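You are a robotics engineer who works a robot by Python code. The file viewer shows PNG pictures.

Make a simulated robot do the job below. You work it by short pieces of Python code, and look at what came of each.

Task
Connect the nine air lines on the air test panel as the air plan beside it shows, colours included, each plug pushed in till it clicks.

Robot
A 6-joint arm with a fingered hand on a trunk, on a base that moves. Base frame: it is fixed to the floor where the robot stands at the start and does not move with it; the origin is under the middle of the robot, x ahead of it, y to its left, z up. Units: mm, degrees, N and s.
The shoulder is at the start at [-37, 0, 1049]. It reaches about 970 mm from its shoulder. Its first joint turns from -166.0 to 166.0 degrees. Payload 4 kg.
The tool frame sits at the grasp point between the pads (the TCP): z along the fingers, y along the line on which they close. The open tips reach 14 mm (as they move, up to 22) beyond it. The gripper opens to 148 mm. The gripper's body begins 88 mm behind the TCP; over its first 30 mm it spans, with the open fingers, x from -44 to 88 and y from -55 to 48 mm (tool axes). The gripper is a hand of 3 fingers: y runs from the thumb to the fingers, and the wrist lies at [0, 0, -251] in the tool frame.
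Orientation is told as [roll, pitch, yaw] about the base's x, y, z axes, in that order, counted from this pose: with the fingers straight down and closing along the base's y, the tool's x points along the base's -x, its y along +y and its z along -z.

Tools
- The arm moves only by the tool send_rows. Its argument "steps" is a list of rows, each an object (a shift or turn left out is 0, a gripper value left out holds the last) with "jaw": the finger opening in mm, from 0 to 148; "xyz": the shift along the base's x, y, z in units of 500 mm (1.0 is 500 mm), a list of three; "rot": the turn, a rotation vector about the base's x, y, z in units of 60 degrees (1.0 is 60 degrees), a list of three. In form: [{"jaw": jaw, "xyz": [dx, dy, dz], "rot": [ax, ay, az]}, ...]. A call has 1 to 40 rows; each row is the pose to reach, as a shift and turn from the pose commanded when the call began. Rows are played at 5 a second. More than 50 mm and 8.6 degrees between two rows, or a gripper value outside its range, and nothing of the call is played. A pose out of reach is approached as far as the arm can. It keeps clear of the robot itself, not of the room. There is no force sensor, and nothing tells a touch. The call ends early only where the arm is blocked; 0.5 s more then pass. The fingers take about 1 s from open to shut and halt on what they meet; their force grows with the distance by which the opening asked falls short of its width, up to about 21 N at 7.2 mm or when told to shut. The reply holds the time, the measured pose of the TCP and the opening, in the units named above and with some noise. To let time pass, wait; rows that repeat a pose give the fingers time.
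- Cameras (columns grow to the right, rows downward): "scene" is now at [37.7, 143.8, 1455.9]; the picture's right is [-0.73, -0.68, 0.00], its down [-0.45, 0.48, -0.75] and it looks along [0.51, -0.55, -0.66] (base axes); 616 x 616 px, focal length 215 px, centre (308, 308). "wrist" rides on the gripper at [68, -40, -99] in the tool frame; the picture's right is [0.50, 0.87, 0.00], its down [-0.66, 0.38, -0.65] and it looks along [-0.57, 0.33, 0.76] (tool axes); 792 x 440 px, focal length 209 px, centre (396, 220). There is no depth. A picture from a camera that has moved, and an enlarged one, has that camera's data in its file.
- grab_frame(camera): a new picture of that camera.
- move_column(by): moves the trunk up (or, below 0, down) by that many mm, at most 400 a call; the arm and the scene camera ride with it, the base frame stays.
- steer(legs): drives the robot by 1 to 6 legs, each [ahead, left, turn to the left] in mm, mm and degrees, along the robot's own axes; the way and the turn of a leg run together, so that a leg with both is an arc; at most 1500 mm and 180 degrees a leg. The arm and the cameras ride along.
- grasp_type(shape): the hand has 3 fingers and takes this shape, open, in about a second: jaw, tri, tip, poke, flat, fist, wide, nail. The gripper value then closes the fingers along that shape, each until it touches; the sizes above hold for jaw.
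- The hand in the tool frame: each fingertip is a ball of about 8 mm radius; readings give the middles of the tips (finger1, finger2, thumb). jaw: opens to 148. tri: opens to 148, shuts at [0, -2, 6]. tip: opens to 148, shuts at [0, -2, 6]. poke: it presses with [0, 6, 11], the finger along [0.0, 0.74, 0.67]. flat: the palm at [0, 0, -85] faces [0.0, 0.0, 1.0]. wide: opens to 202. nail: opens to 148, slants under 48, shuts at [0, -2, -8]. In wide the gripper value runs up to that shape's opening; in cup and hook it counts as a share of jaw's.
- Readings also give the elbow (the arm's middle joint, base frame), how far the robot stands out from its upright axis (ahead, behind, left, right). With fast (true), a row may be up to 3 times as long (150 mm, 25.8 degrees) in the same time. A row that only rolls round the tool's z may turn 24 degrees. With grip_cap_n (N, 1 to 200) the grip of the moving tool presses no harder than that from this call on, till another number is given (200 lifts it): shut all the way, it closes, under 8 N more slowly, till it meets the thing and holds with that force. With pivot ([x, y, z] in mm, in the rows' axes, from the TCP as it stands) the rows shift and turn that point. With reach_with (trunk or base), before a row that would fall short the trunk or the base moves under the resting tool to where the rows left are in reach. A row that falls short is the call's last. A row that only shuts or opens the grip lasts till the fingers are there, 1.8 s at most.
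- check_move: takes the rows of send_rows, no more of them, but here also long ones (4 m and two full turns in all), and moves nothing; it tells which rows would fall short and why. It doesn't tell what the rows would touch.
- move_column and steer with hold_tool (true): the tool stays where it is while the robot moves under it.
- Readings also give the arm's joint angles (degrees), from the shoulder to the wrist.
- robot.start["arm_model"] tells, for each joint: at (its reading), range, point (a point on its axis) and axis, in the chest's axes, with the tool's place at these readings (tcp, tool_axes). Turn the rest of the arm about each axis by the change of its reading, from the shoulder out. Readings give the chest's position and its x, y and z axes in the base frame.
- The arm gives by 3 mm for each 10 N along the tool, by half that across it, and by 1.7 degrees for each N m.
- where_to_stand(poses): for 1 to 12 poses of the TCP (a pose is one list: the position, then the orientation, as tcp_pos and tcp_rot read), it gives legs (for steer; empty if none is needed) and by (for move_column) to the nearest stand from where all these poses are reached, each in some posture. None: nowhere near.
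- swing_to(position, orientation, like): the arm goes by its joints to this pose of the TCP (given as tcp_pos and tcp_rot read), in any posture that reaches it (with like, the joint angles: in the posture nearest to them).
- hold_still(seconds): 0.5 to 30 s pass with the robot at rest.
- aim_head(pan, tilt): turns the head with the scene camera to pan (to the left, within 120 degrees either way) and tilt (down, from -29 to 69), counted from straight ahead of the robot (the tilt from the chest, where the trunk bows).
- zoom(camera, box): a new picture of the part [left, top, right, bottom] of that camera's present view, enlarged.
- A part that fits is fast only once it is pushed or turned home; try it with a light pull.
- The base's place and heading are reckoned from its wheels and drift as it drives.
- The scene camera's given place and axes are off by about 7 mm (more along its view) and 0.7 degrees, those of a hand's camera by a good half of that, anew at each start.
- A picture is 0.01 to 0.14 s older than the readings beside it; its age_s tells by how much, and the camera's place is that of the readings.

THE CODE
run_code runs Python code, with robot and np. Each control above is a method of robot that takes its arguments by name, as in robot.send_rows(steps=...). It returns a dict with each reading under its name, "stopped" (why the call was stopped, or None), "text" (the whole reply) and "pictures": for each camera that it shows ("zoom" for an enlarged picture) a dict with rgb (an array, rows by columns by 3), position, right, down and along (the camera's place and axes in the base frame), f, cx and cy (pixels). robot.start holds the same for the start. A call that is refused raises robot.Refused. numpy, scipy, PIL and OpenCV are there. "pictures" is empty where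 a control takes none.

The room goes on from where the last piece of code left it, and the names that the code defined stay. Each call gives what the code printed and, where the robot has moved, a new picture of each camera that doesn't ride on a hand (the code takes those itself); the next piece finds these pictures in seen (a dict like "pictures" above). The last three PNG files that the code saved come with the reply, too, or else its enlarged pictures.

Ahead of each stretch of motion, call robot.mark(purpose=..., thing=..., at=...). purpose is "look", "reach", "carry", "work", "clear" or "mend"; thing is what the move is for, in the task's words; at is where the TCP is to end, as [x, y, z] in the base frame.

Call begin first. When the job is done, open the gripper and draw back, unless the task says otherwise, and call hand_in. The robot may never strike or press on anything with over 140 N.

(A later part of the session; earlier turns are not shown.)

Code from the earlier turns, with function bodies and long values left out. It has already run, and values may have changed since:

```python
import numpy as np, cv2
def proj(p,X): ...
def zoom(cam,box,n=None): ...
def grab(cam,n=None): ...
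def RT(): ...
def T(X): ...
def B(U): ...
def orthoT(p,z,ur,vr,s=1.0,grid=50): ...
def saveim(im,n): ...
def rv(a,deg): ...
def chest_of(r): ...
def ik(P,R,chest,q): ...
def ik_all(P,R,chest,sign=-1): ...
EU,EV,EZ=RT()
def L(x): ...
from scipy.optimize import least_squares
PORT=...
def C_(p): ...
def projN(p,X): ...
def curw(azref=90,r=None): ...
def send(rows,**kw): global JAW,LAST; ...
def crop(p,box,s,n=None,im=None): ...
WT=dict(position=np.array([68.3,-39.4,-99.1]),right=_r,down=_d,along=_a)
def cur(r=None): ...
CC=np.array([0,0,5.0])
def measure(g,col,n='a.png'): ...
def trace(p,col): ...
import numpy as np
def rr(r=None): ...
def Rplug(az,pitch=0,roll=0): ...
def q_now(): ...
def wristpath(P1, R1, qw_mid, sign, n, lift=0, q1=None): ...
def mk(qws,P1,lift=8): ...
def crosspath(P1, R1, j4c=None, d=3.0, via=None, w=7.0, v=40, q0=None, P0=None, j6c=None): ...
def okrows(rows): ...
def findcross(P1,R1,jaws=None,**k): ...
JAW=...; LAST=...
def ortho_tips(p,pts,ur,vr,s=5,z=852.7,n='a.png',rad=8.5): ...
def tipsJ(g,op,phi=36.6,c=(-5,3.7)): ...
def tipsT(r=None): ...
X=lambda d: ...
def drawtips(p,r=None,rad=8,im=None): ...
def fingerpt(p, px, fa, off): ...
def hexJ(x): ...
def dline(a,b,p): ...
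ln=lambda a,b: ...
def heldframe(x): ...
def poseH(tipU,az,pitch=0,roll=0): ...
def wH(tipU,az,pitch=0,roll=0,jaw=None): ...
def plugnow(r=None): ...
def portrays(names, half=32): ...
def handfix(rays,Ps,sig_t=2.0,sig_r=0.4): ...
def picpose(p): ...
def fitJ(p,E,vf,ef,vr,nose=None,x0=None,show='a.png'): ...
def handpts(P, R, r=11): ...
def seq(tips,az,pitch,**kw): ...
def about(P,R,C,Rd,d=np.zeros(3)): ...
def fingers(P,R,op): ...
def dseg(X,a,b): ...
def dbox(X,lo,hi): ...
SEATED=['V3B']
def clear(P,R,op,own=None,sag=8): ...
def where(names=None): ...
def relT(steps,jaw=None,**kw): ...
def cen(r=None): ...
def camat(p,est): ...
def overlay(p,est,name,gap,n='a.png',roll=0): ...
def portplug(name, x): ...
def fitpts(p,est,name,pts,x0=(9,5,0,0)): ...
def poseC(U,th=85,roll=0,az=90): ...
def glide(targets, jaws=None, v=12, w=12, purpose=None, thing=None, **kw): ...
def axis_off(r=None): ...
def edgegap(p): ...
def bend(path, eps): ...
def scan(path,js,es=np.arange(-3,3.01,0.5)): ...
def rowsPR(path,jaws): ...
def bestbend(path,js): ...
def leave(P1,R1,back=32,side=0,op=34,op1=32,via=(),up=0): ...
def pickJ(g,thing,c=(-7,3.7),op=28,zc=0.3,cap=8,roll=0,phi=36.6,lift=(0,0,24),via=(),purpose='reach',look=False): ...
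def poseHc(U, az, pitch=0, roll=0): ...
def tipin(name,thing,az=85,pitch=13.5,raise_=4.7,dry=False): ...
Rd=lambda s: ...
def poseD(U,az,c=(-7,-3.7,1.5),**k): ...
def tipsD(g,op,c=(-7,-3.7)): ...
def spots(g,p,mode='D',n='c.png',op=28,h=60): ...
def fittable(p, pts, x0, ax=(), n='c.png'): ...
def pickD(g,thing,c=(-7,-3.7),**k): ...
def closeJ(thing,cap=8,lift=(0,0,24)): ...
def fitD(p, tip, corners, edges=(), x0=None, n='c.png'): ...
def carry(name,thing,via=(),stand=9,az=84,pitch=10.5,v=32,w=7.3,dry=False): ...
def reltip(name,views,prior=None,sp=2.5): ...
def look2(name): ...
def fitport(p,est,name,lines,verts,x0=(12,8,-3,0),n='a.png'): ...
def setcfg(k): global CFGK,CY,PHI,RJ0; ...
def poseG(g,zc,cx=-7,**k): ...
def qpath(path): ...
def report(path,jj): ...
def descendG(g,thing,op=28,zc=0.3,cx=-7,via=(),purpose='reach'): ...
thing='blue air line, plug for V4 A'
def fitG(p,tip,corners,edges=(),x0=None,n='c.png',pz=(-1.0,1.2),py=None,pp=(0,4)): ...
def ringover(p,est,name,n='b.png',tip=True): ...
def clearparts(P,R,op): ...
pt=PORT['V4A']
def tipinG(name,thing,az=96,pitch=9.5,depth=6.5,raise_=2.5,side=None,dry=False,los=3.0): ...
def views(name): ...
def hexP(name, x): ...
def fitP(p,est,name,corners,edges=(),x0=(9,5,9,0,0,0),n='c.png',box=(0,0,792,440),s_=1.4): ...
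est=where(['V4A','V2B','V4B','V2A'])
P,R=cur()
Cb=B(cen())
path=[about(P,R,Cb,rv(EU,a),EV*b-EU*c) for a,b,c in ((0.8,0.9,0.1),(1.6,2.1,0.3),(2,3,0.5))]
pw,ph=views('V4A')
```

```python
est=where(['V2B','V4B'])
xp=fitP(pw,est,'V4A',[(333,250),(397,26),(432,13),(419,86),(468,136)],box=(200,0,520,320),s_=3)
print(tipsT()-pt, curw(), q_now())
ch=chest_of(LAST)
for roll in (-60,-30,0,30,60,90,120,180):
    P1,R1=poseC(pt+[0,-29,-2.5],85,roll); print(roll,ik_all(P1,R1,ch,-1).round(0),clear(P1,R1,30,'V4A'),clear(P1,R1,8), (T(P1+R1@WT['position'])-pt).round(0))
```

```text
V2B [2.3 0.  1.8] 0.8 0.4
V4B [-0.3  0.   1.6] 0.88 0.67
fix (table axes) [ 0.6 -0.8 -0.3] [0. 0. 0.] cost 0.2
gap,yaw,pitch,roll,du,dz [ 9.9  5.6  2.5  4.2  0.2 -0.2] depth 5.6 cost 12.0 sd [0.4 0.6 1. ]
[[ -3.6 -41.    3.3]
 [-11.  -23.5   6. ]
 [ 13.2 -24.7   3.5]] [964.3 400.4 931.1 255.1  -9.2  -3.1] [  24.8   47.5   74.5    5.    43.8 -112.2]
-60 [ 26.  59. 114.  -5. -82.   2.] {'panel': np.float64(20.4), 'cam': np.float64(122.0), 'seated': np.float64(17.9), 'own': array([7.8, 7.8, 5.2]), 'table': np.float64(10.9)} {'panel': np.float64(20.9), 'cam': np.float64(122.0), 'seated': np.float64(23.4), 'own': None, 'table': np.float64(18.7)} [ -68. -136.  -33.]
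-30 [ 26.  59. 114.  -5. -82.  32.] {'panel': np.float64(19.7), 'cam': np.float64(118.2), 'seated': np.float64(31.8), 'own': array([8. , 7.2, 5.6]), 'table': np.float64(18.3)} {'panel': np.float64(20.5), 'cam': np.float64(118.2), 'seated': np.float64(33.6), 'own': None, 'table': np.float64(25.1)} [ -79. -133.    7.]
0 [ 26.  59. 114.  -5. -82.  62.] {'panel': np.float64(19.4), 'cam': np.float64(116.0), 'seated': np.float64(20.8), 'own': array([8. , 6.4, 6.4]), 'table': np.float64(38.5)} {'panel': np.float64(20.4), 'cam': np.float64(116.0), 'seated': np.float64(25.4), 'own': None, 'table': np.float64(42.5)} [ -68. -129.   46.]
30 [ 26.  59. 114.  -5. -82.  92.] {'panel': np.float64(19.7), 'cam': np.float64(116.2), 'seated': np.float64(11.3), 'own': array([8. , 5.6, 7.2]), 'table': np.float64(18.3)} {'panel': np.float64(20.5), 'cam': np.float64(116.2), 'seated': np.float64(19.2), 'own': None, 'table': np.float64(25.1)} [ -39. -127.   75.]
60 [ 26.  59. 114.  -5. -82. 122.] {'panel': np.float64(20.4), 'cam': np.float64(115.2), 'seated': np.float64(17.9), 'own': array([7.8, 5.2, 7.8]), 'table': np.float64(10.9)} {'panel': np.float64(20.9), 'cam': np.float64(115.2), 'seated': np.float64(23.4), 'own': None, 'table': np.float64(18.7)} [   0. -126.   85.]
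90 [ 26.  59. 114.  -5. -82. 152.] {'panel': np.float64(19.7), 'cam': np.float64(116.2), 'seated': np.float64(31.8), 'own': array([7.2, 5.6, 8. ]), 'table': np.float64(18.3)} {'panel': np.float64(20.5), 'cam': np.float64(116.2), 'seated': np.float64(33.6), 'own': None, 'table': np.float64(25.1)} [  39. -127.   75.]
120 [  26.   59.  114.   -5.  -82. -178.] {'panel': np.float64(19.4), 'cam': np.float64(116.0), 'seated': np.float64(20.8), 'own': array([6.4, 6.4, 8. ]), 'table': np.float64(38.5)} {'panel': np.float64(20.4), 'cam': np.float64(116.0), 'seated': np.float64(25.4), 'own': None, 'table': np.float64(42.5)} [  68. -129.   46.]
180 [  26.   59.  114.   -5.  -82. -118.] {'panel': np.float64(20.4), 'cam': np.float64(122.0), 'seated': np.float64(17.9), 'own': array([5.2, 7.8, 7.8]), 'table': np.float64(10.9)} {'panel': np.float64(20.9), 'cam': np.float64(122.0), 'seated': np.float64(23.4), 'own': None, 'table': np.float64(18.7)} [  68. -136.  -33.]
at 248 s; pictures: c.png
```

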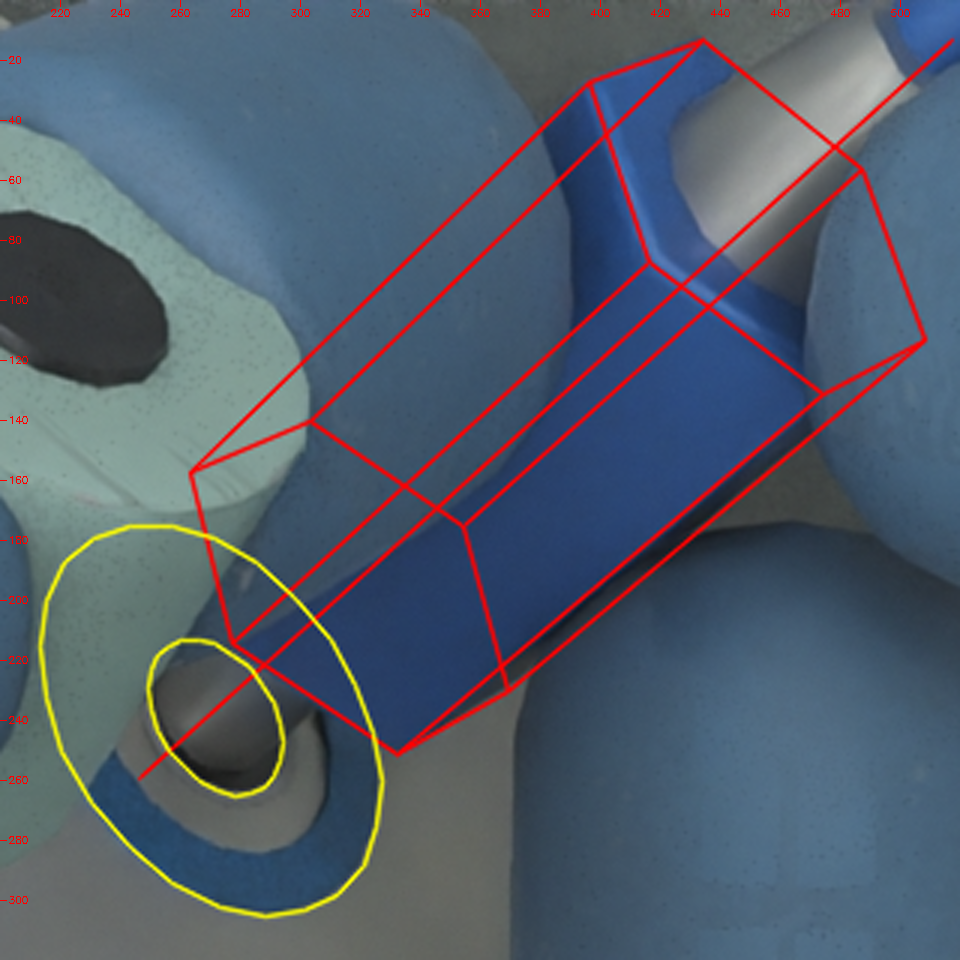

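```python
def ownd(P,R,op,name,sag=8,yaw=0):
    F=fingers(P,R,op); Xp,rad=F[...,:3],F[...,3]; pt=PORT[name]
    f=-(RT()@Rplug(90+yaw,sag)[:,0]); f2=-(RT()@Rplug(90+yaw,sag+18)[:,0]); f3=-(RT()@Rplug(90+yaw,sag+35)[:,0])
    a=pt+45*f; b=a+30*f2; c=b+40*f3
    d1=np.minimum(dseg(Xp,pt+13*f,pt+33*f)-7.5,dseg(Xp,pt+36*f,a)-3.8)-rad
    d2=np.minimum(dseg(Xp,a,b),dseg(Xp,b,c))-2-rad
    return d1.min(1).round(0),d2.min(1).round(0)
def regrip(name,roll,via,pre=((1,0,0,22),(3,1,1,28),(6,3,4,34),(8,6,9,36)),yaw=0,op=30,mid=42,sag=2.5,verbose=True,th=85,first=()):
    P,R=cur(); Cb=B(cen()); ch=chest_of(LAST); pt=PORT[name]
    path=[(P+d,R) for d in first]; pj=[JAW]*len(first)
    if len(first): P=P+first[-1]; Cb=Cb+first[-1]
    path+=[about(P,R,Cb,rv(EU,a),-EV*b+EZ*c) for a,b,c,j in pre]; pj+=[x[3] for x in pre]
    P1,R1=poseC(pt+[0,-29,-sag],th,roll); q0,_=ik(*path[-1],ch,q_now()); n0=len(path)
    for d in (2.8,2):
        pp=path+crosspath(P1,R1,None,d,via=[B(pt+np.array(x,float)) for x in via],q0=q0,P0=path[-1][0],w=7.8)
        js=pj+list(np.interp(np.linspace(0,1,len(pp)-n0),[0,0.5,0.8,1],[pj[-1],mid,mid,op])); pp=bestbend(pp,js)
        if pp: break
    else: raise RuntimeError('no crossing')
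    cl=[clear(x[0],x[1],j) for x,j in zip(pp,js)]
    print('rows',len(pp),'q1',pp[-1][2].round(0),{k:float(min(c[k] for c in cl[len(first)+1:])) for k in ('panel','cam','seated','table')})
    if verbose:
        for x,j,c in zip(pp,js,cl): print((T(x[0]+x[1]@CC)-pt).round(0),round(j),c['panel'],*ownd(x[0],x[1],j,name,yaw=yaw))
    return pp,rowsPR(pp,js)
pp,rows=regrip('V4A',135,[(0,-44,27),(1,-42,18)],yaw=4,first=[EV*1.2-EU*1.2])
```

```text
...+++++.....
rows 19 q1 [  26.   59.  114.   -5.  -82. -163.] {'panel': -5.1, 'cam': 94.1, 'seated': 10.1, 'table': 27.1}
[ -1. -28.   4.] 5 -0.9 [-5. -3. -6.] [ 3. 19. 12.]
[ -1. -28.   4.] 22 -6.0 [-0.  2.  1.] [ 1. 27. 17.]
[ -1. -29.   5.] 28 -5.1 [1. 5. 4.] [ 3. 29. 19.]
[ -1. -31.   8.] 34 -1.7 [4. 9. 9.] [ 5. 32. 22.]
[ -1. -34.  13.] 36 3.5 [ 9. 13. 13.] [10. 34. 24.]
[ -1. -36.  16.] 36 9.2 [10. 16. 15.] [10. 34. 25.]
[ -1. -38.  19.] 37 15.1 [11. 20. 19.] [11. 35. 29.]
[ -0. -40.  22.] 38 19.3 [12. 23. 23.] [11. 36. 32.]
[  0. -41.  23.] 39 21.8 [11. 25. 25.] [10. 36. 35.]
[  0. -41.  23.] 40 22.5 [10. 26. 27.] [ 9. 36. 36.]
[  1. -40.  21.] 41 21.0 [ 6. 24. 27.] [ 4. 35. 37.]
[  1. -39.  17.] 42 19.1 [ 2. 21. 25.] [-1. 31. 36.]
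[  1. -38.  13.] 42 18.0 [ 1. 19. 23.] [-2. 29. 35.]
[  2. -36.  10.] 42 17.3 [ 2. 17. 22.] [ 1. 26. 34.]
[  1. -35.   7.] 42 16.9 [ 4. 15. 20.] [ 5. 24. 33.]
[  1. -33.   4.] 42 17.0 [ 7. 14. 18.] [ 9. 24. 32.]
[  1. -31.   1.] 39 17.8 [ 7. 13. 15.] [12. 22. 28.]
[  0. -30.  -2.] 35 18.9 [ 6. 11. 11.] [13. 21. 24.]
[ -0. -29.  -3.] 30 19.5 [4. 9. 8.] [13. 20. 21.]
at 248 s; pictures: scene
```

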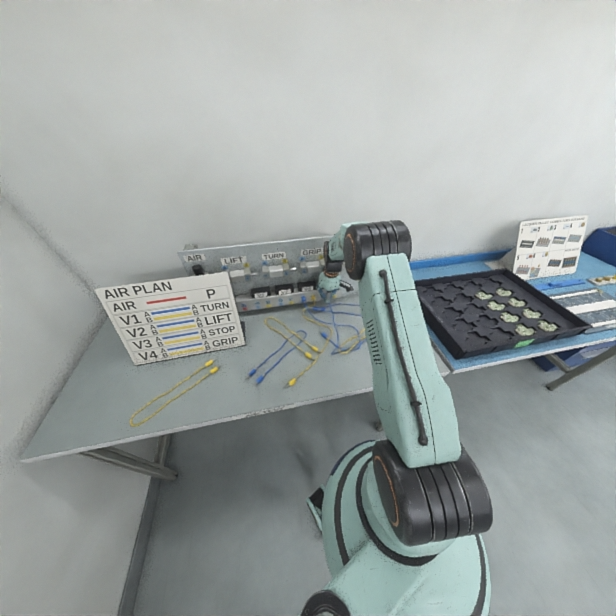

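```python
PRE=((1.5,0,0,19),(4,1,1,24),(7,3,4,29),(9,6,9,34))
pp,rows=regrip('V4A',135,[(3,-44,29),(8,-41,27),(7,-35,14)],pre=PRE,yaw=3,first=[EV*1.2-EU*1.2])
ok=min(min(ownd(x[0],x[1],r_['jaw'],'V4A',yaw=3)[1].min(),ownd(x[0],x[1],r_['jaw'],'V4A',yaw=3)[0].min()) for x,r_ in zip(pp[5:],rows[5:])); print(ok)
if ok>=2:
    robot.mark(purpose='reach',thing=thing+' (in-line grip to push it home)',at=L(pp[-1][0]))
    send(rows); print(cen()-pt)
    Wd=grab('wrist','b.png'); pw=zoom('wrist',[325,150,470,250],'a.png')
```

```text
...+++++.....
rows 19 q1 [  26.   59.  114.   -5.  -82. -163.] {'panel': -3.0, 'cam': 95.9, 'seated': 9.9, 'table': 27.1}
[ -1. -28.   4.] 5 -0.9 [-6. -3. -5.] [ 2. 18. 12.]
[ -1. -28.   4.] 19 -4.6 [-2.  1.  0.] [ 0. 25. 17.]
[ -1. -29.   5.] 24 -3.0 [-1.  3.  3.] [ 1. 27. 18.]
[ -1. -31.   8.] 29 0.6 [2. 7. 7.] [ 4. 29. 20.]
[ -1. -34.  13.] 34 5.0 [ 7. 13. 12.] [ 8. 32. 23.]
[ -0. -36.  16.] 34 10.5 [ 9. 15. 15.] [ 9. 33. 26.]
[  1. -39.  20.] 35 16.0 [11. 19. 21.] [11. 34. 30.]
[  2. -40.  23.] 36 19.7 [12. 22. 25.] [12. 35. 34.]
[  3. -41.  25.] 38 22.0 [12. 24. 28.] [12. 36. 37.]
[  3. -41.  25.] 39 22.9 [11. 25. 30.] [10. 36. 39.]
[  8. -38.  24.] 40 20.5 [ 8. 22. 33.] [ 8. 33. 44.]
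[  9. -36.  22.] 41 18.5 [ 6. 20. 33.] [ 7. 31. 45.]
[  8. -34.  18.] 42 16.0 [ 5. 16. 31.] [ 6. 28. 44.]
[  8. -32.  14.] 42 13.8 [ 6. 13. 28.] [ 7. 25. 42.]
[  7. -30.  10.] 42 13.0 [ 7. 10. 25.] [10. 23. 40.]
[  6. -29.   6.] 42 13.4 [ 8.  9. 22.] [13. 21. 37.]
[  4. -29.   2.] 39 15.2 [ 8.  9. 17.] [15. 21. 32.]
[  1. -29.  -1.] 35 18.1 [ 7.  9. 11.] [15. 20. 25.]
[ -0. -29.  -3.] 30 19.5 [5. 8. 8.] [14. 19. 22.]
5.0
Traceback (most recent call last):
  File "code199", line 7, in <module>
    send(rows); print(cen()-pt)
    ~~~~^^^^^^
  File "code21", line 56, in send
    r=robot.send_rows(steps=rows,**kw); LAST=r; JAW=rows[-1].get('jaw',JAW); brief(r)
                                                                             ~~~~~^^^
  File "code21", line 53, in brief
    print('stop',r['stopped'],'t',r['t'],'w',curw(r=r).round(1),'op',r['opening'],'tips',r['fingertips'],'q',np.round(r['joint angles']).astype(int).tolist())
                                             ~~~~^^^^^
  File "code21", line 21, in curw
    best[0]=azref+wrap(best[0]-azref)
                       ~~~~^^^
TypeError: 'NoneType' object is not subscriptable
at 252 s; pictures: scene
```

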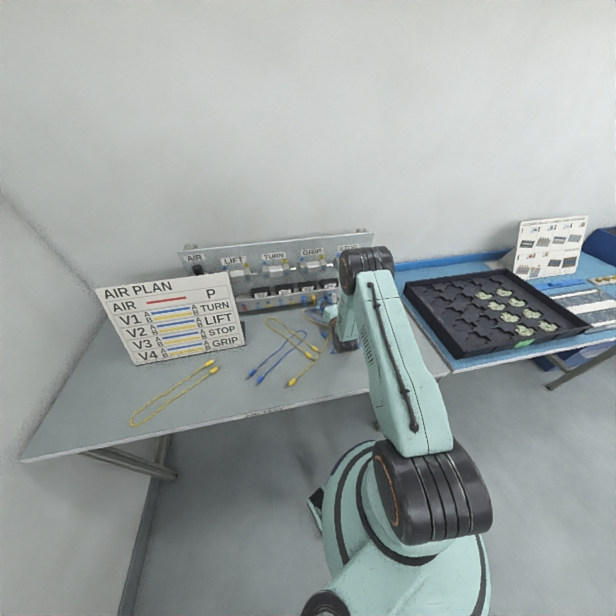

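```python
def brief(r):
    print('stop',r['stopped'],'t',r['t'],'cen',cen(r).round(1),'op',r['opening'],'q',np.round(r['joint angles']).astype(int).tolist())
brief(LAST); print(cen()-pt,rr())
Wd=grab('wrist','b.png'); pw=zoom('wrist',[325,150,470,250]); crop(pw,(0,0,792,440),1.4,'a.png')
```

```text
stop None t 252.1 cen [961.4 396.4 922.8] op 29.9 q [25, 59, 0, 113, -5, -82, -163]
[ -1.1 -25.6  -3.3] ('r', array([19.8, 20.8, 20.8]), 'z', array([5.9, 4. , 5.7]), 'op', 29.9)
at 252 s; pictures: b.png, a.png
```

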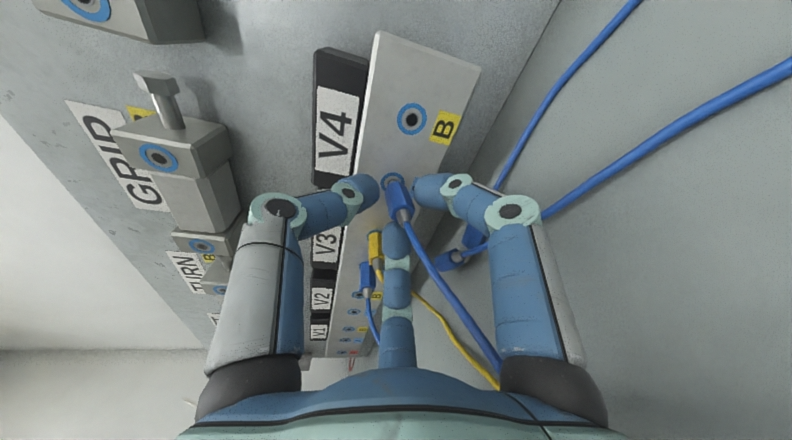

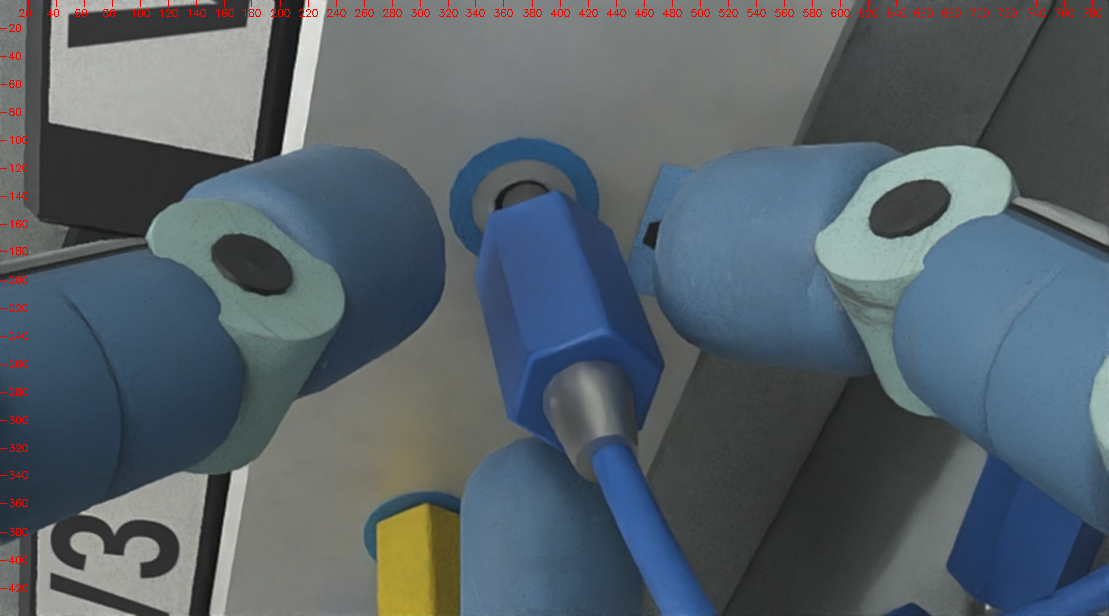

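```python
est=where(['V4B','GB','V2B','V2A','GA'])
xp=fitP(pw,est,'V4A',[(353,150),(396,136),(436,162),(340,188),(377,260),(432,240),(473,260),(363,298)],x0=(9,0,9,0,0,0),box=(280,60,540,360),s_=3)
def cenE(): P,R=cur(); return T(P+R@CC)
def axisat(name,xp,s): return PORT[name]+[xp[4],0,xp[5]]-s*(RT()@Rplug(90+xp[1],xp[2])[:,0])
print(cenE()-pt, axisat('V4A',xp,27)-pt)
```

```text
V4B [-2.1  0.  -0.5] 0.84 0.72
GB [-1.7 -0.  -0.6] 0.83 0.5
V2B [-2.5 -0.  -0.1] 0.6 0.61
V2A [-2.7 -0.  -0.2] 0.79 0.69
GA [-1.7  0.  -0.4] 0.79 0.41
fix (table axes) [1.7 0.1 0.7] [-0.1 -0.1 -0.1] cost 0.5
gap,yaw,pitch,roll,du,dz [ 7.5 -1.2  5.3 -1.2 -0.  -0.8] depth 8.0 cost 25.3 sd [0.6 0.6 0.4]
[ -0.8 -25.3  -1. ] [ -0.6 -26.9  -3.3]
at 252 s; pictures: c.png
```

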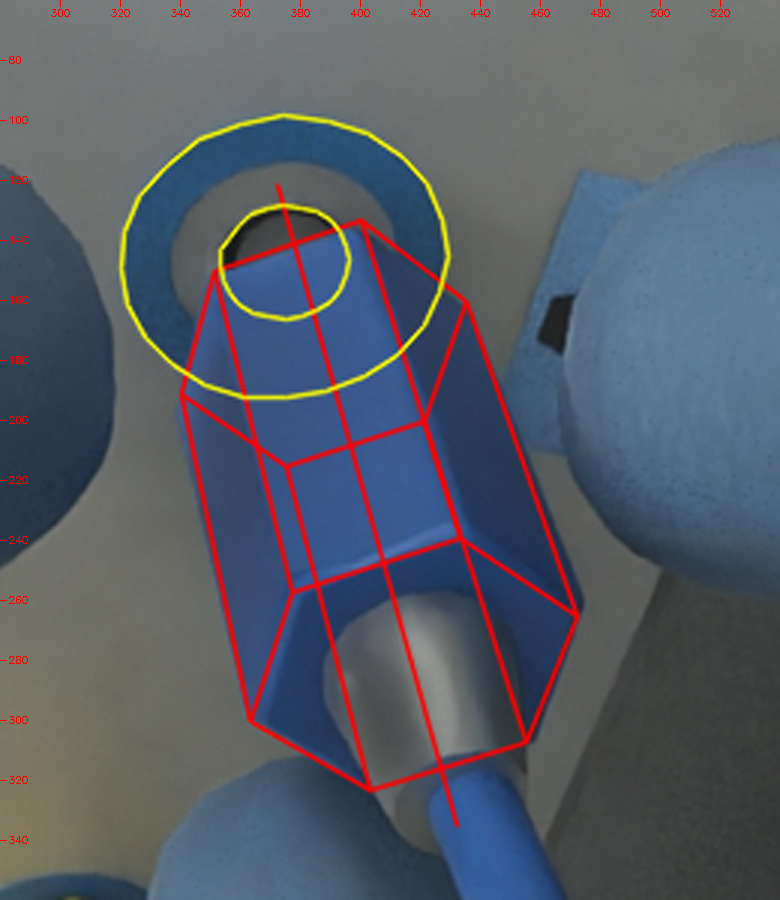

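```python
def gripin(name,thing,U,cap=21):
    d=U-cenE(); print('shift',d.round(1)); dB=RT().T@d
    robot.mark(purpose='reach',thing=thing,at=L(cur()[0]+dB))
    send([dict(jaw=27,xyz=X(dB*0.8)),dict(jaw=24,xyz=X(dB)),dict(jaw=0,xyz=X(dB)),dict(jaw=0,xyz=X(dB))],grip_cap_n=cap); print(rr(),(cen()-PORT[name]).round(1))
def pushhome(name,thing,up,side=0,tot=19):
    c0=cen()
    robot.mark(purpose='work',thing=thing,at=L(cur()[0]+EV*8+EZ*up))
    st=[(0.3,0.6),(1.5,1),(4.5,1),(8.5,1),(12.5,1),(tot-3,1),(tot,1)]
    relT([(side*b,a,up*b) for a,b in st],0); print(rr(),'moved',(cen()-c0).round(1),(cen()-PORT[name]).round(1))
ZS=[345,155,450,235]
gripin('V4A',thing,axisat('V4A',xp,27.5))
pa=zoom('wrist',ZS,'a.png')
rs=rr()[1]
if rs.max()-rs.min()<2.5 and rs.min()>9.5:
    pushhome('V4A',thing,3.0,0.5)
    pb=zoom('wrist',ZS,'b.png')
```

```text
shift [ 0.2 -2.1 -2.3]
stop None t 253.8 cen [961.3 394.4 921.6] op 12.8 q [25, 60, 0, 113, -5, -83, -162]
('r', array([14.6, 10.6, 14.1]), 'z', array([4.7, 4.9, 6.3]), 'op', 12.8) [ -1.2 -27.6  -4.5]
at 254 s; pictures: scene, a.png
```

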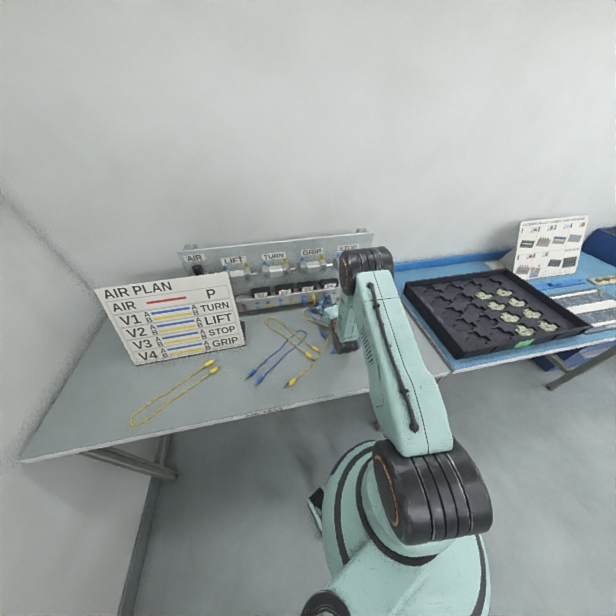

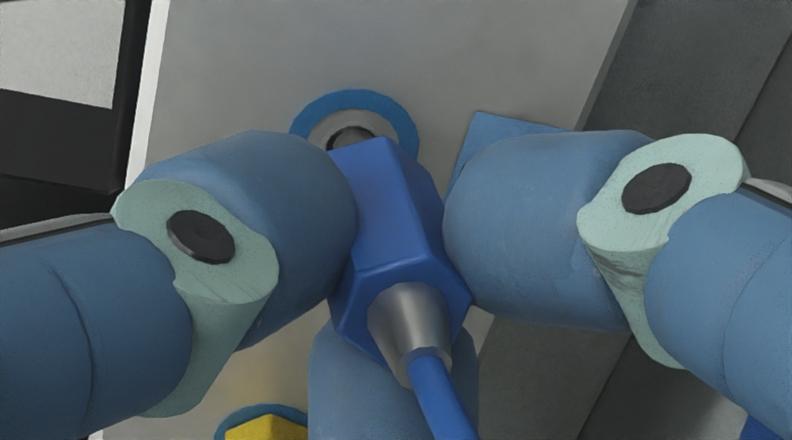

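```python
def axisE():
    t=np.array(LAST['fingertips']); r_=np.hypot(t[:,0],t[:,1]); A=np.c_[2*t[:,:2],np.ones(3)]; s=np.linalg.solve(A,(t[:,:2]**2).sum(1))
    P,R=cur(); return T(P+R@np.r_[s[:2],t[:,2].mean()]),np.sqrt(s[2]+s[0]**2+s[1]**2)
est=where(['V4B','GB','V2B','V2A','GA'])
ax,rad=axisE(); print((ax-pt).round(1),rad,(cenE()-pt).round(1))
```

```text
V4B [-0.2 -0.  -1.5] 0.86 0.73
GB [ 0.3 -0.  -2.3] 0.84 0.5
V2B [ 0.9  0.  -1.3] 0.58 0.6
V2A [ 1.2 -0.  -1.3] 0.81 0.7
GA [ 0.9 -0.  -2.3] 0.8 0.41
fix (table axes) [ 0.4 -0.4  1.5] [-0.1 -0.1  0. ] cost 0.4
[  2.4 -26.9  -2.7] 13.272849177425837 [ -0.3 -27.2  -3.1]
at 254 s; pictures: 737_zoom.png, 738_zoom.png, 739_zoom.png
```

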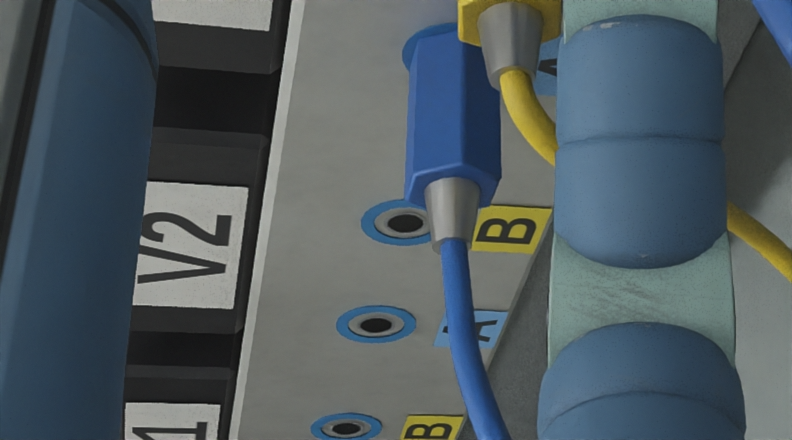

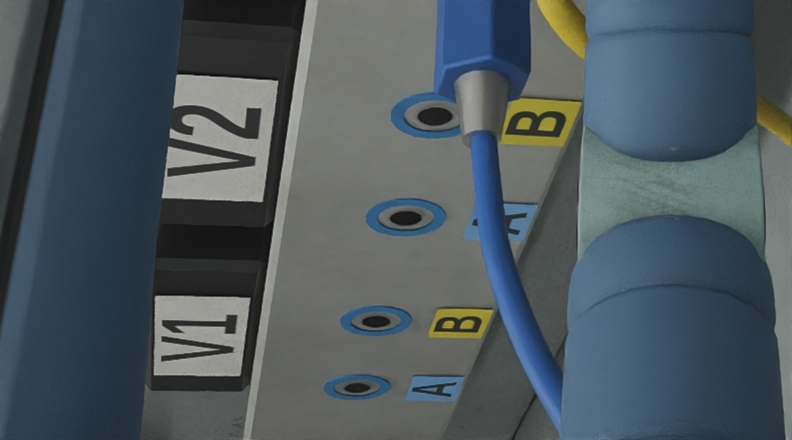

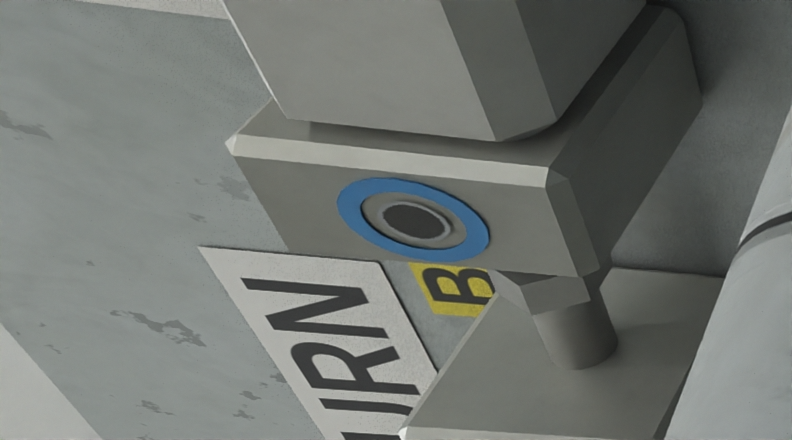

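```python
pushhome('V4A',thing,2.7,-2.2)
pb=zoom('wrist',ZS,'b.png')
```

```text
stop None t 255.7 cen [958.5 406.7 924. ] op 13.9 q [25, 60, 0, 111, -4, -80, -162]
('r', array([13.2, 10.3, 11.4]), 'z', array([3.6, 4.2, 5. ]), 'op', 13.9) moved [-2.8 12.3  2.4] [ -4.  -15.3  -2.1]
at 256 s; pictures: scene, b.png
```

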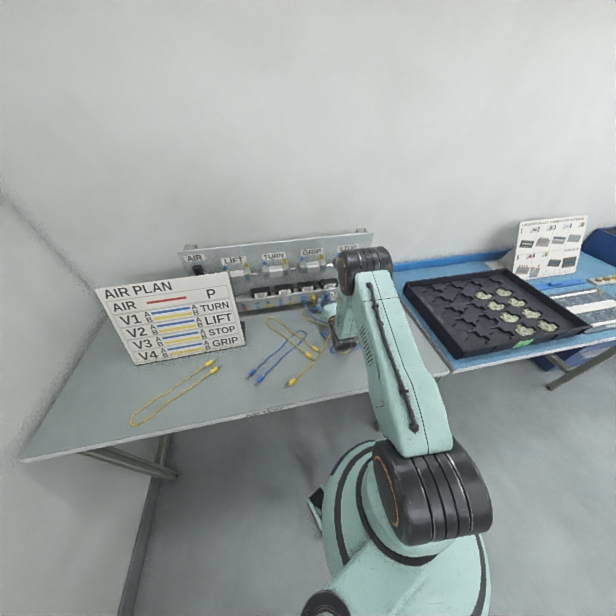

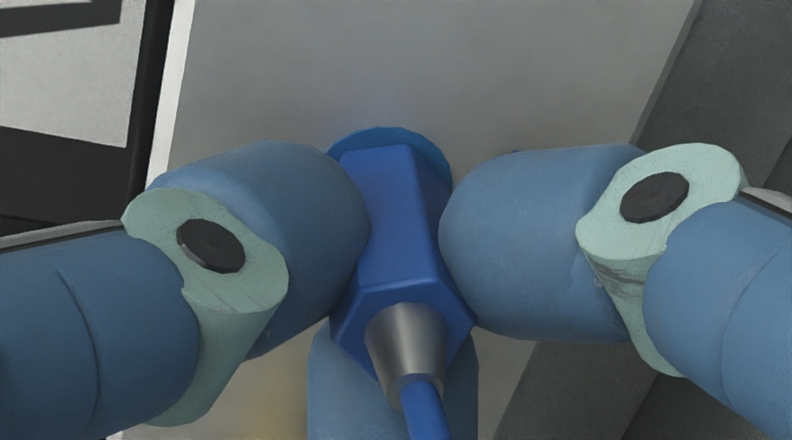

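```python
def lightpull(name,thing,back=17):
    c0=cen(); robot.mark(purpose='work',thing=thing+' (light pull)',at=L(cur()[0]-EV*5))
    relT([(0,-back*s,0) for s in (0.35,0.7,0.92,1)],0); print(rr(),'moved',(cen()-c0).round(1),(cen()-PORT[name]).round(1))
lightpull('V4A',thing)
pc=zoom('wrist',ZS); crop(pc,(260,80,540,380),3,'a.png'); crop(pb,(260,80,540,380),3,'b.png')
```

```text
stop None t 257.2 cen [958.  395.9 924.1] op 13.1 q [25, 59, 0, 113, -5, -82, -162]
('r', array([13. , 10.9, 13.1]), 'z', array([3.6, 4.5, 5.3]), 'op', 13.1) moved [ -0.4 -10.8   0.1] [ -4.5 -26.1  -2. ]
at 257 s; pictures: scene, a.png, b.png
```

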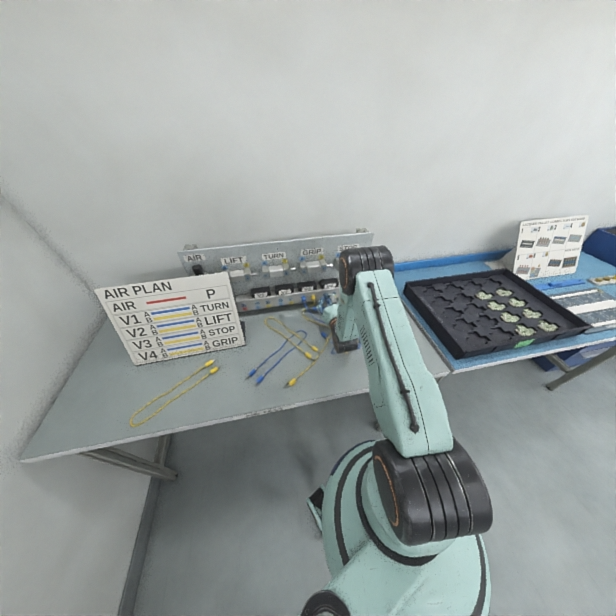

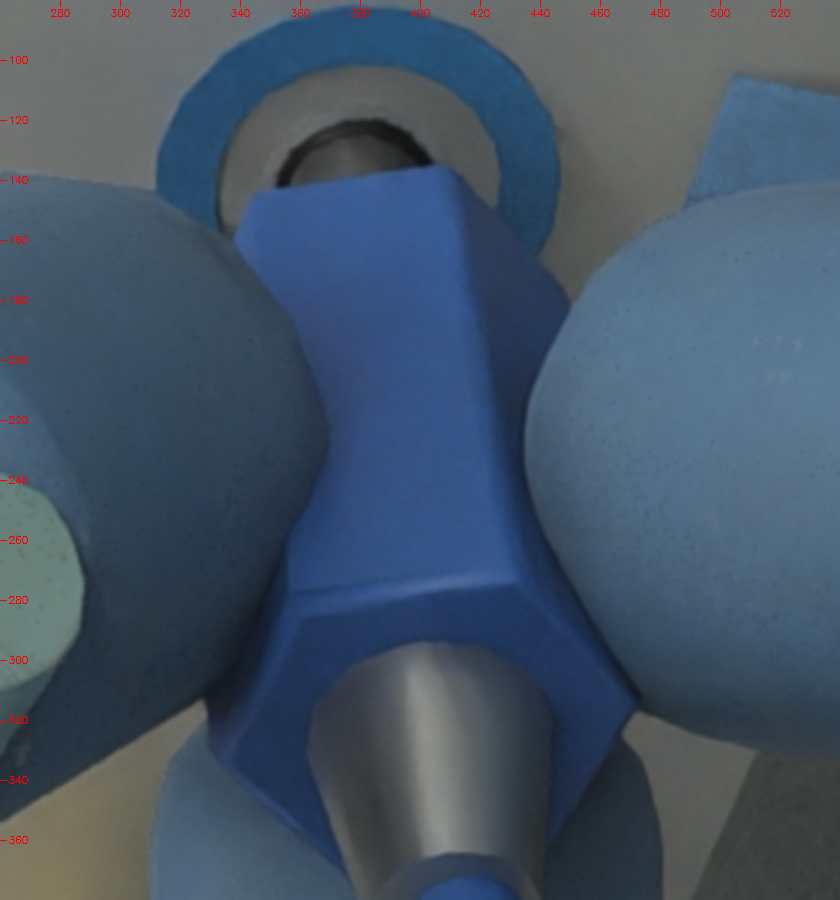

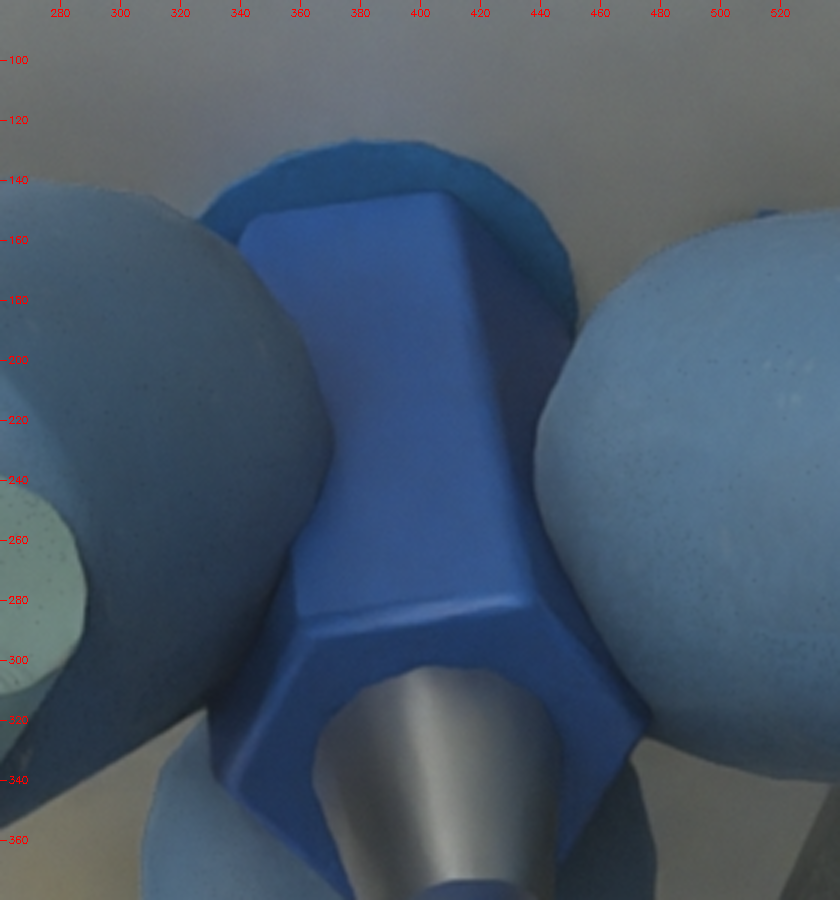

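```python
est=where(['V4B','GB','V2B','V2A'])
ax,rad=axisE(); print((ax-pt).round(1),rad,(cenE()-pt).round(1))
d=pt-ax
pushhome('V4A',thing,float(np.clip(d[2],-2,2)),float(np.clip(d[0],-2,2)),tot=24)
pb2=zoom('wrist',ZS); crop(pb2,(260,80,540,380),3,'b.png')
```

```text
V4B [-1.4  0.  -2.4] 0.83 0.71
GB [-1. -0. -2.] 0.82 0.5
V2B [-3.3 -0.  -1.8] 0.61 0.61
V2A [-4.  -0.  -1.8] 0.77 0.69
fix (table axes) [1.3 0.7 1.9] [-0.2 -0.1 -0.1] cost 1.0
[ -1.4 -25.7   0.2] 12.359804919184448 [ -2.8 -25.3  -0.3]
stop None t 260.2 cen [961.2 408.3 924.3] op 15.7 q [25, 60, 0, 110, -5, -80, -162]
('r', array([12.5,  9.6, 12. ]), 'z', array([2.5, 4.1, 3.8]), 'op', 15.7) moved [ 3.1 12.4  0.2] [ -1.3 -13.7  -1.8]
at 260 s; pictures: scene, b.png
```

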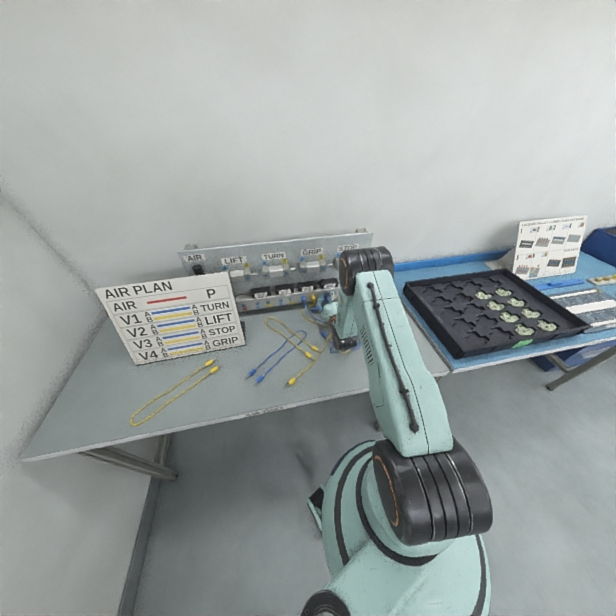

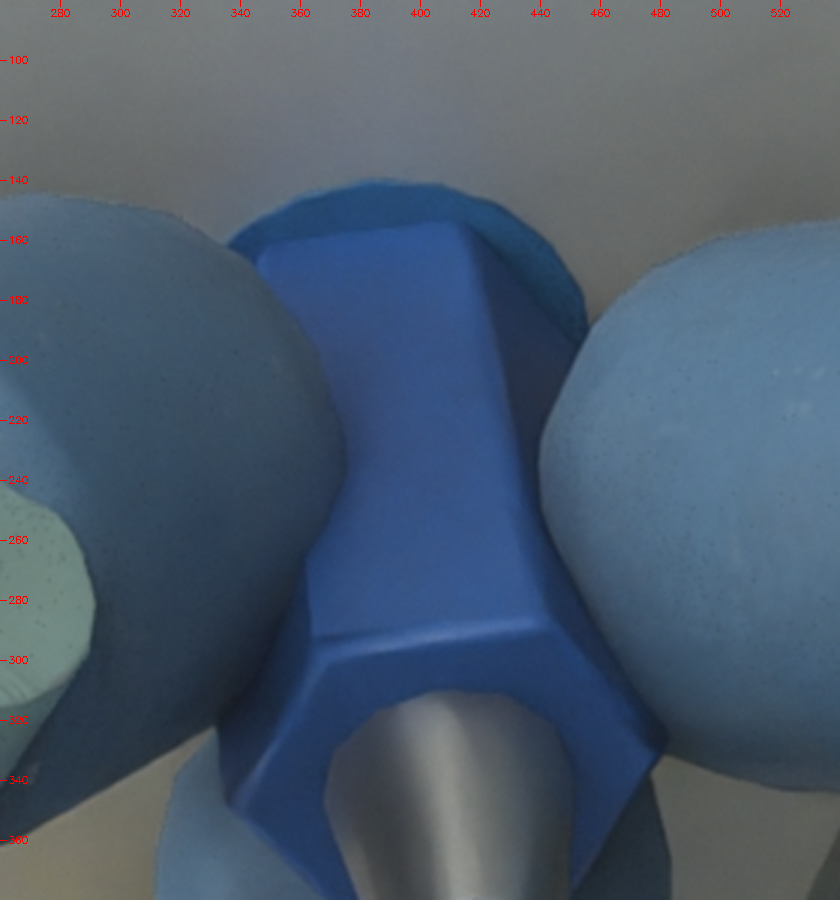

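```python
lightpull('V4A',thing,19)
pc=zoom('wrist',ZS); crop(pc,(260,80,540,380),3,'a.png')
```

```text
stop None t 261.2 cen [960.6 405.5 923.9] op 13.8 q [25, 60, 0, 112, -5, -81, -162]
('r', array([12.9,  9.9, 13.5]), 'z', array([4.2, 4.6, 4.2]), 'op', 13.8) moved [-0.6 -2.8 -0.4] [ -1.9 -16.5  -2.2]
at 261 s; pictures: scene, a.png
```

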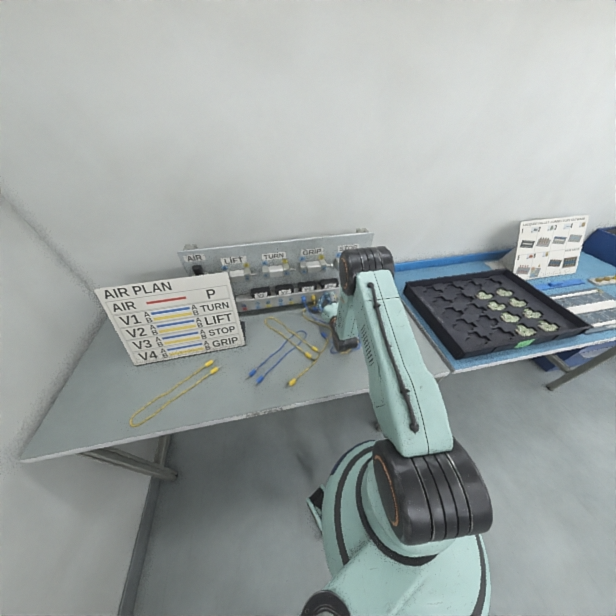

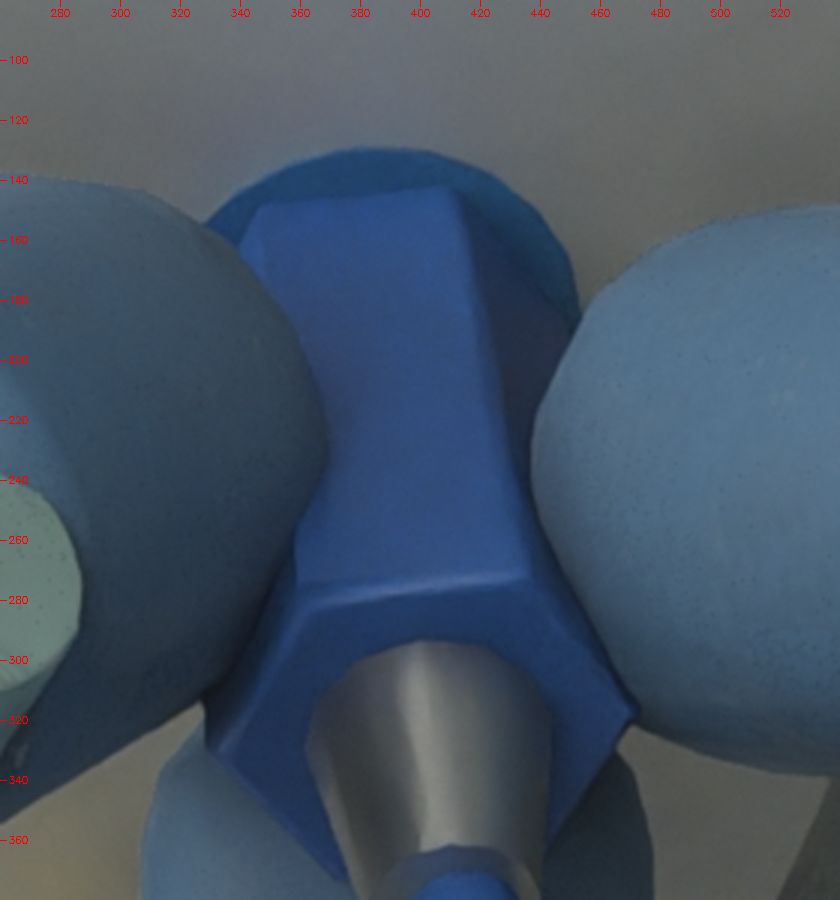

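```python
SEATED.append('V4A')
def overview(ur=(560,1330),vr=(0,470),s=1.6,n='b.png',c0=None,h=80):
    S=grab('scene'); c=proj(C_(S),B(c0 or [np.mean(ur),np.mean(vr),850])); p=zoom('scene',[c[0]-h,c[1]-h,c[0]+h,c[1]+h])
    saveim(orthoT(C_(p),852,ur,vr,s,grid=50),n); return p
ph=overview()
Wd=grab('wrist','a.png')
```

```text
at 261 s; pictures: b.png, a.png
```

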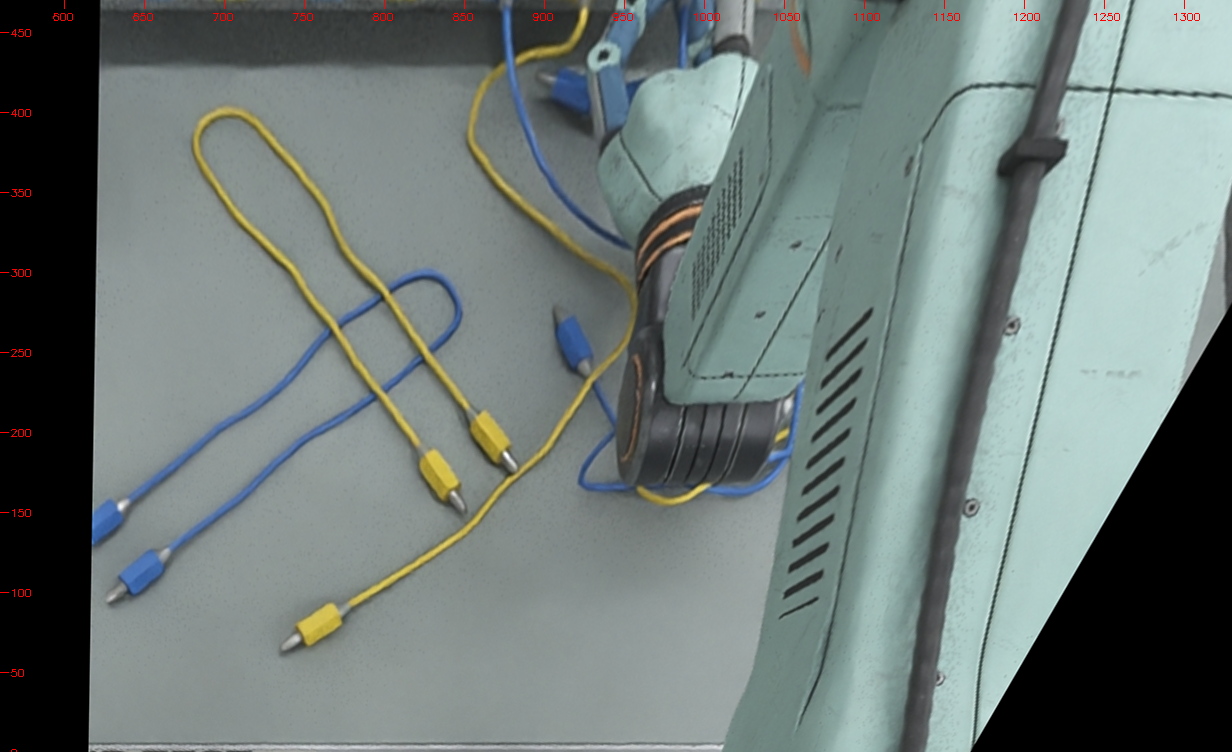

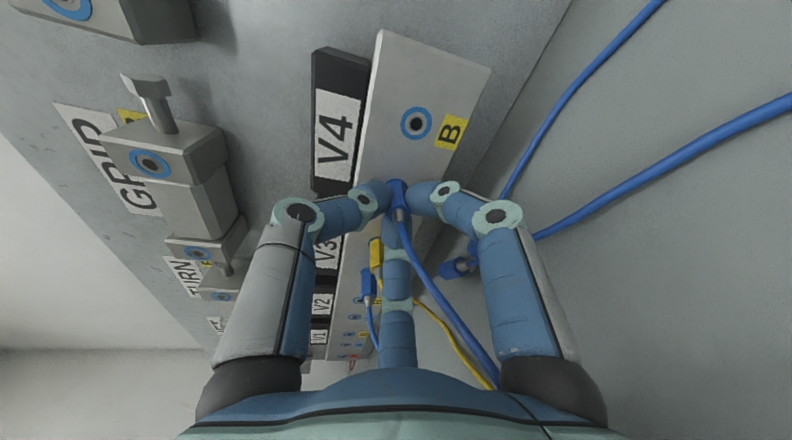

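```python
def leaveG(name,P1,R1,via,back=22,up=20,side=0,op=36,op1=28,verbose=True,lag=None):
    P,R=cur(); ch=chest_of(LAST); pt=PORT[name]
    pre=[(P+EV*b+EU*side*s+EZ*up*s,R) for b,s in ((3,0),(0,0.12),(-0.45*back,0.55),(-back,1))]; pj=[op*0.75,op,op+4,op+4]
    q0,_=ik(*pre[-1],ch,q_now())
    for d in (2.8,2):
        path=pre+crosspath(P1,R1,None,d,via=[B(x) for x in via],q0=q0,P0=pre[-1][0],w=8.0)
        js=pj+list(np.linspace(op+4,op1,len(path)-4)); path=bestbend(path,js)
        if path: break
    else: raise RuntimeError('no crossing')
    cl=[clear(x[0],x[1],j) for x,j in zip(path,js)]
    print('rows',len(path),'q1',path[-1][2].round(0),{k:float(min(c[k] for c in cl[3:])) for k in ('panel','cam','seated','table')},'cam z',min(T(x[0]+x[1]@WT['position'])[2] for x in path).round(0))
    if verbose:
        for x,j in list(zip(path,js))[:12]: print((T(x[0]+x[1]@CC)-pt).round(0),round(j),*ownd(x[0],x[1],j,name,sag=0),T(x[0]+x[1]@WT['position']).round(0))
    return path,rowsPR(path,js)
setcfg('D'); g=np.array([1208,281,35.]); thing='yellow air line, plug for V4 B'
P1,R1=poseG(g,50)
pp,rows=leaveG('V4A',P1,R1,via=[(985,360,985),(1100,315,965)])
```

```text
.....+++.....
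rows 32 q1 [49. 49. 77.  5. 50.  0.] {'panel': 31.6, 'cam': 126.9, 'seated': 9.1, 'table': 44.5} cam z 953.0
[ -2. -13.  -2.] 27 [6. 8. 3.] [11. 28. 27.] [1037.  307.  953.]
[ -2. -16.   0.] 36 [ 9. 12. 10.] [13. 29. 30.] [1037.  304.  955.]
[ -2. -26.   9.] 40 [ 5. 13. 20.] [17. 24. 32.] [1037.  294.  964.]
[ -2. -38.  18.] 40 [ 3. 15. 29.] [ 9. 21. 36.] [1037.  282.  973.]
[  1. -41.  26.] 40 [ 7. 19. 37.] [10. 23. 43.] [1040.  279.  980.]
[  7. -46.  39.] 40 [16. 29. 51.] [18. 32. 56.] [1045.  273.  991.]
[ 13. -51.  51.] 39 [27. 40. 63.] [28. 43. 68.] [1049.  266.  999.]
[ 20. -55.  57.] 39 [35. 48. 71.] [36. 51. 75.] [1053.  259. 1003.]
[ 27. -60.  57.] 38 [40. 51. 75.] [40. 54. 78.] [1056.  251. 1001.]
[ 36. -64.  56.] 38 [46. 54. 79.] [44. 56. 82.] [1059.  243.  999.]
[ 45. -69.  55.] 37 [53. 58. 86.] [49. 60. 88.] [1062.  235.  997.]
[ 56. -73.  53.] 37 [61. 64. 93.] [55. 66. 95.] [1065.  228.  995.]
at 261 s; pictures: scene
```

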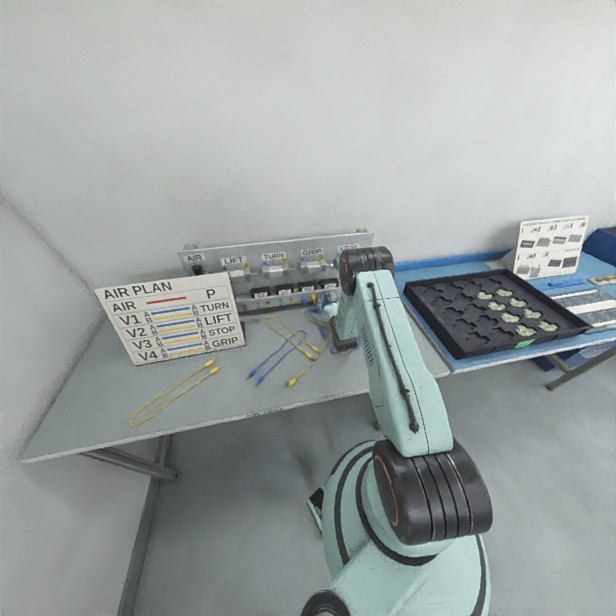

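```python
robot.mark(purpose='clear',thing='blue air line at V4 A',at=L(pp[5][0]))
robot.mark(purpose='reach',thing=thing,at=L(poseG(g,0.3)[0]))
send(rows)
g,p=measure(g,'y','a.png'); Wd=grab('wrist','b.png')
```

```text
Traceback (most recent call last):
  File "code210", line 4, in <module>
    send(rows)
    ~~~~^^^^^^
  File "code21", line 56, in send
    r=robot.send_rows(steps=rows,**kw); LAST=r; JAW=rows[-1].get('jaw',JAW); brief(r)
Refused: row 21 steps farther than a row can; nothing moved
at 261 s; pictures: scene
```

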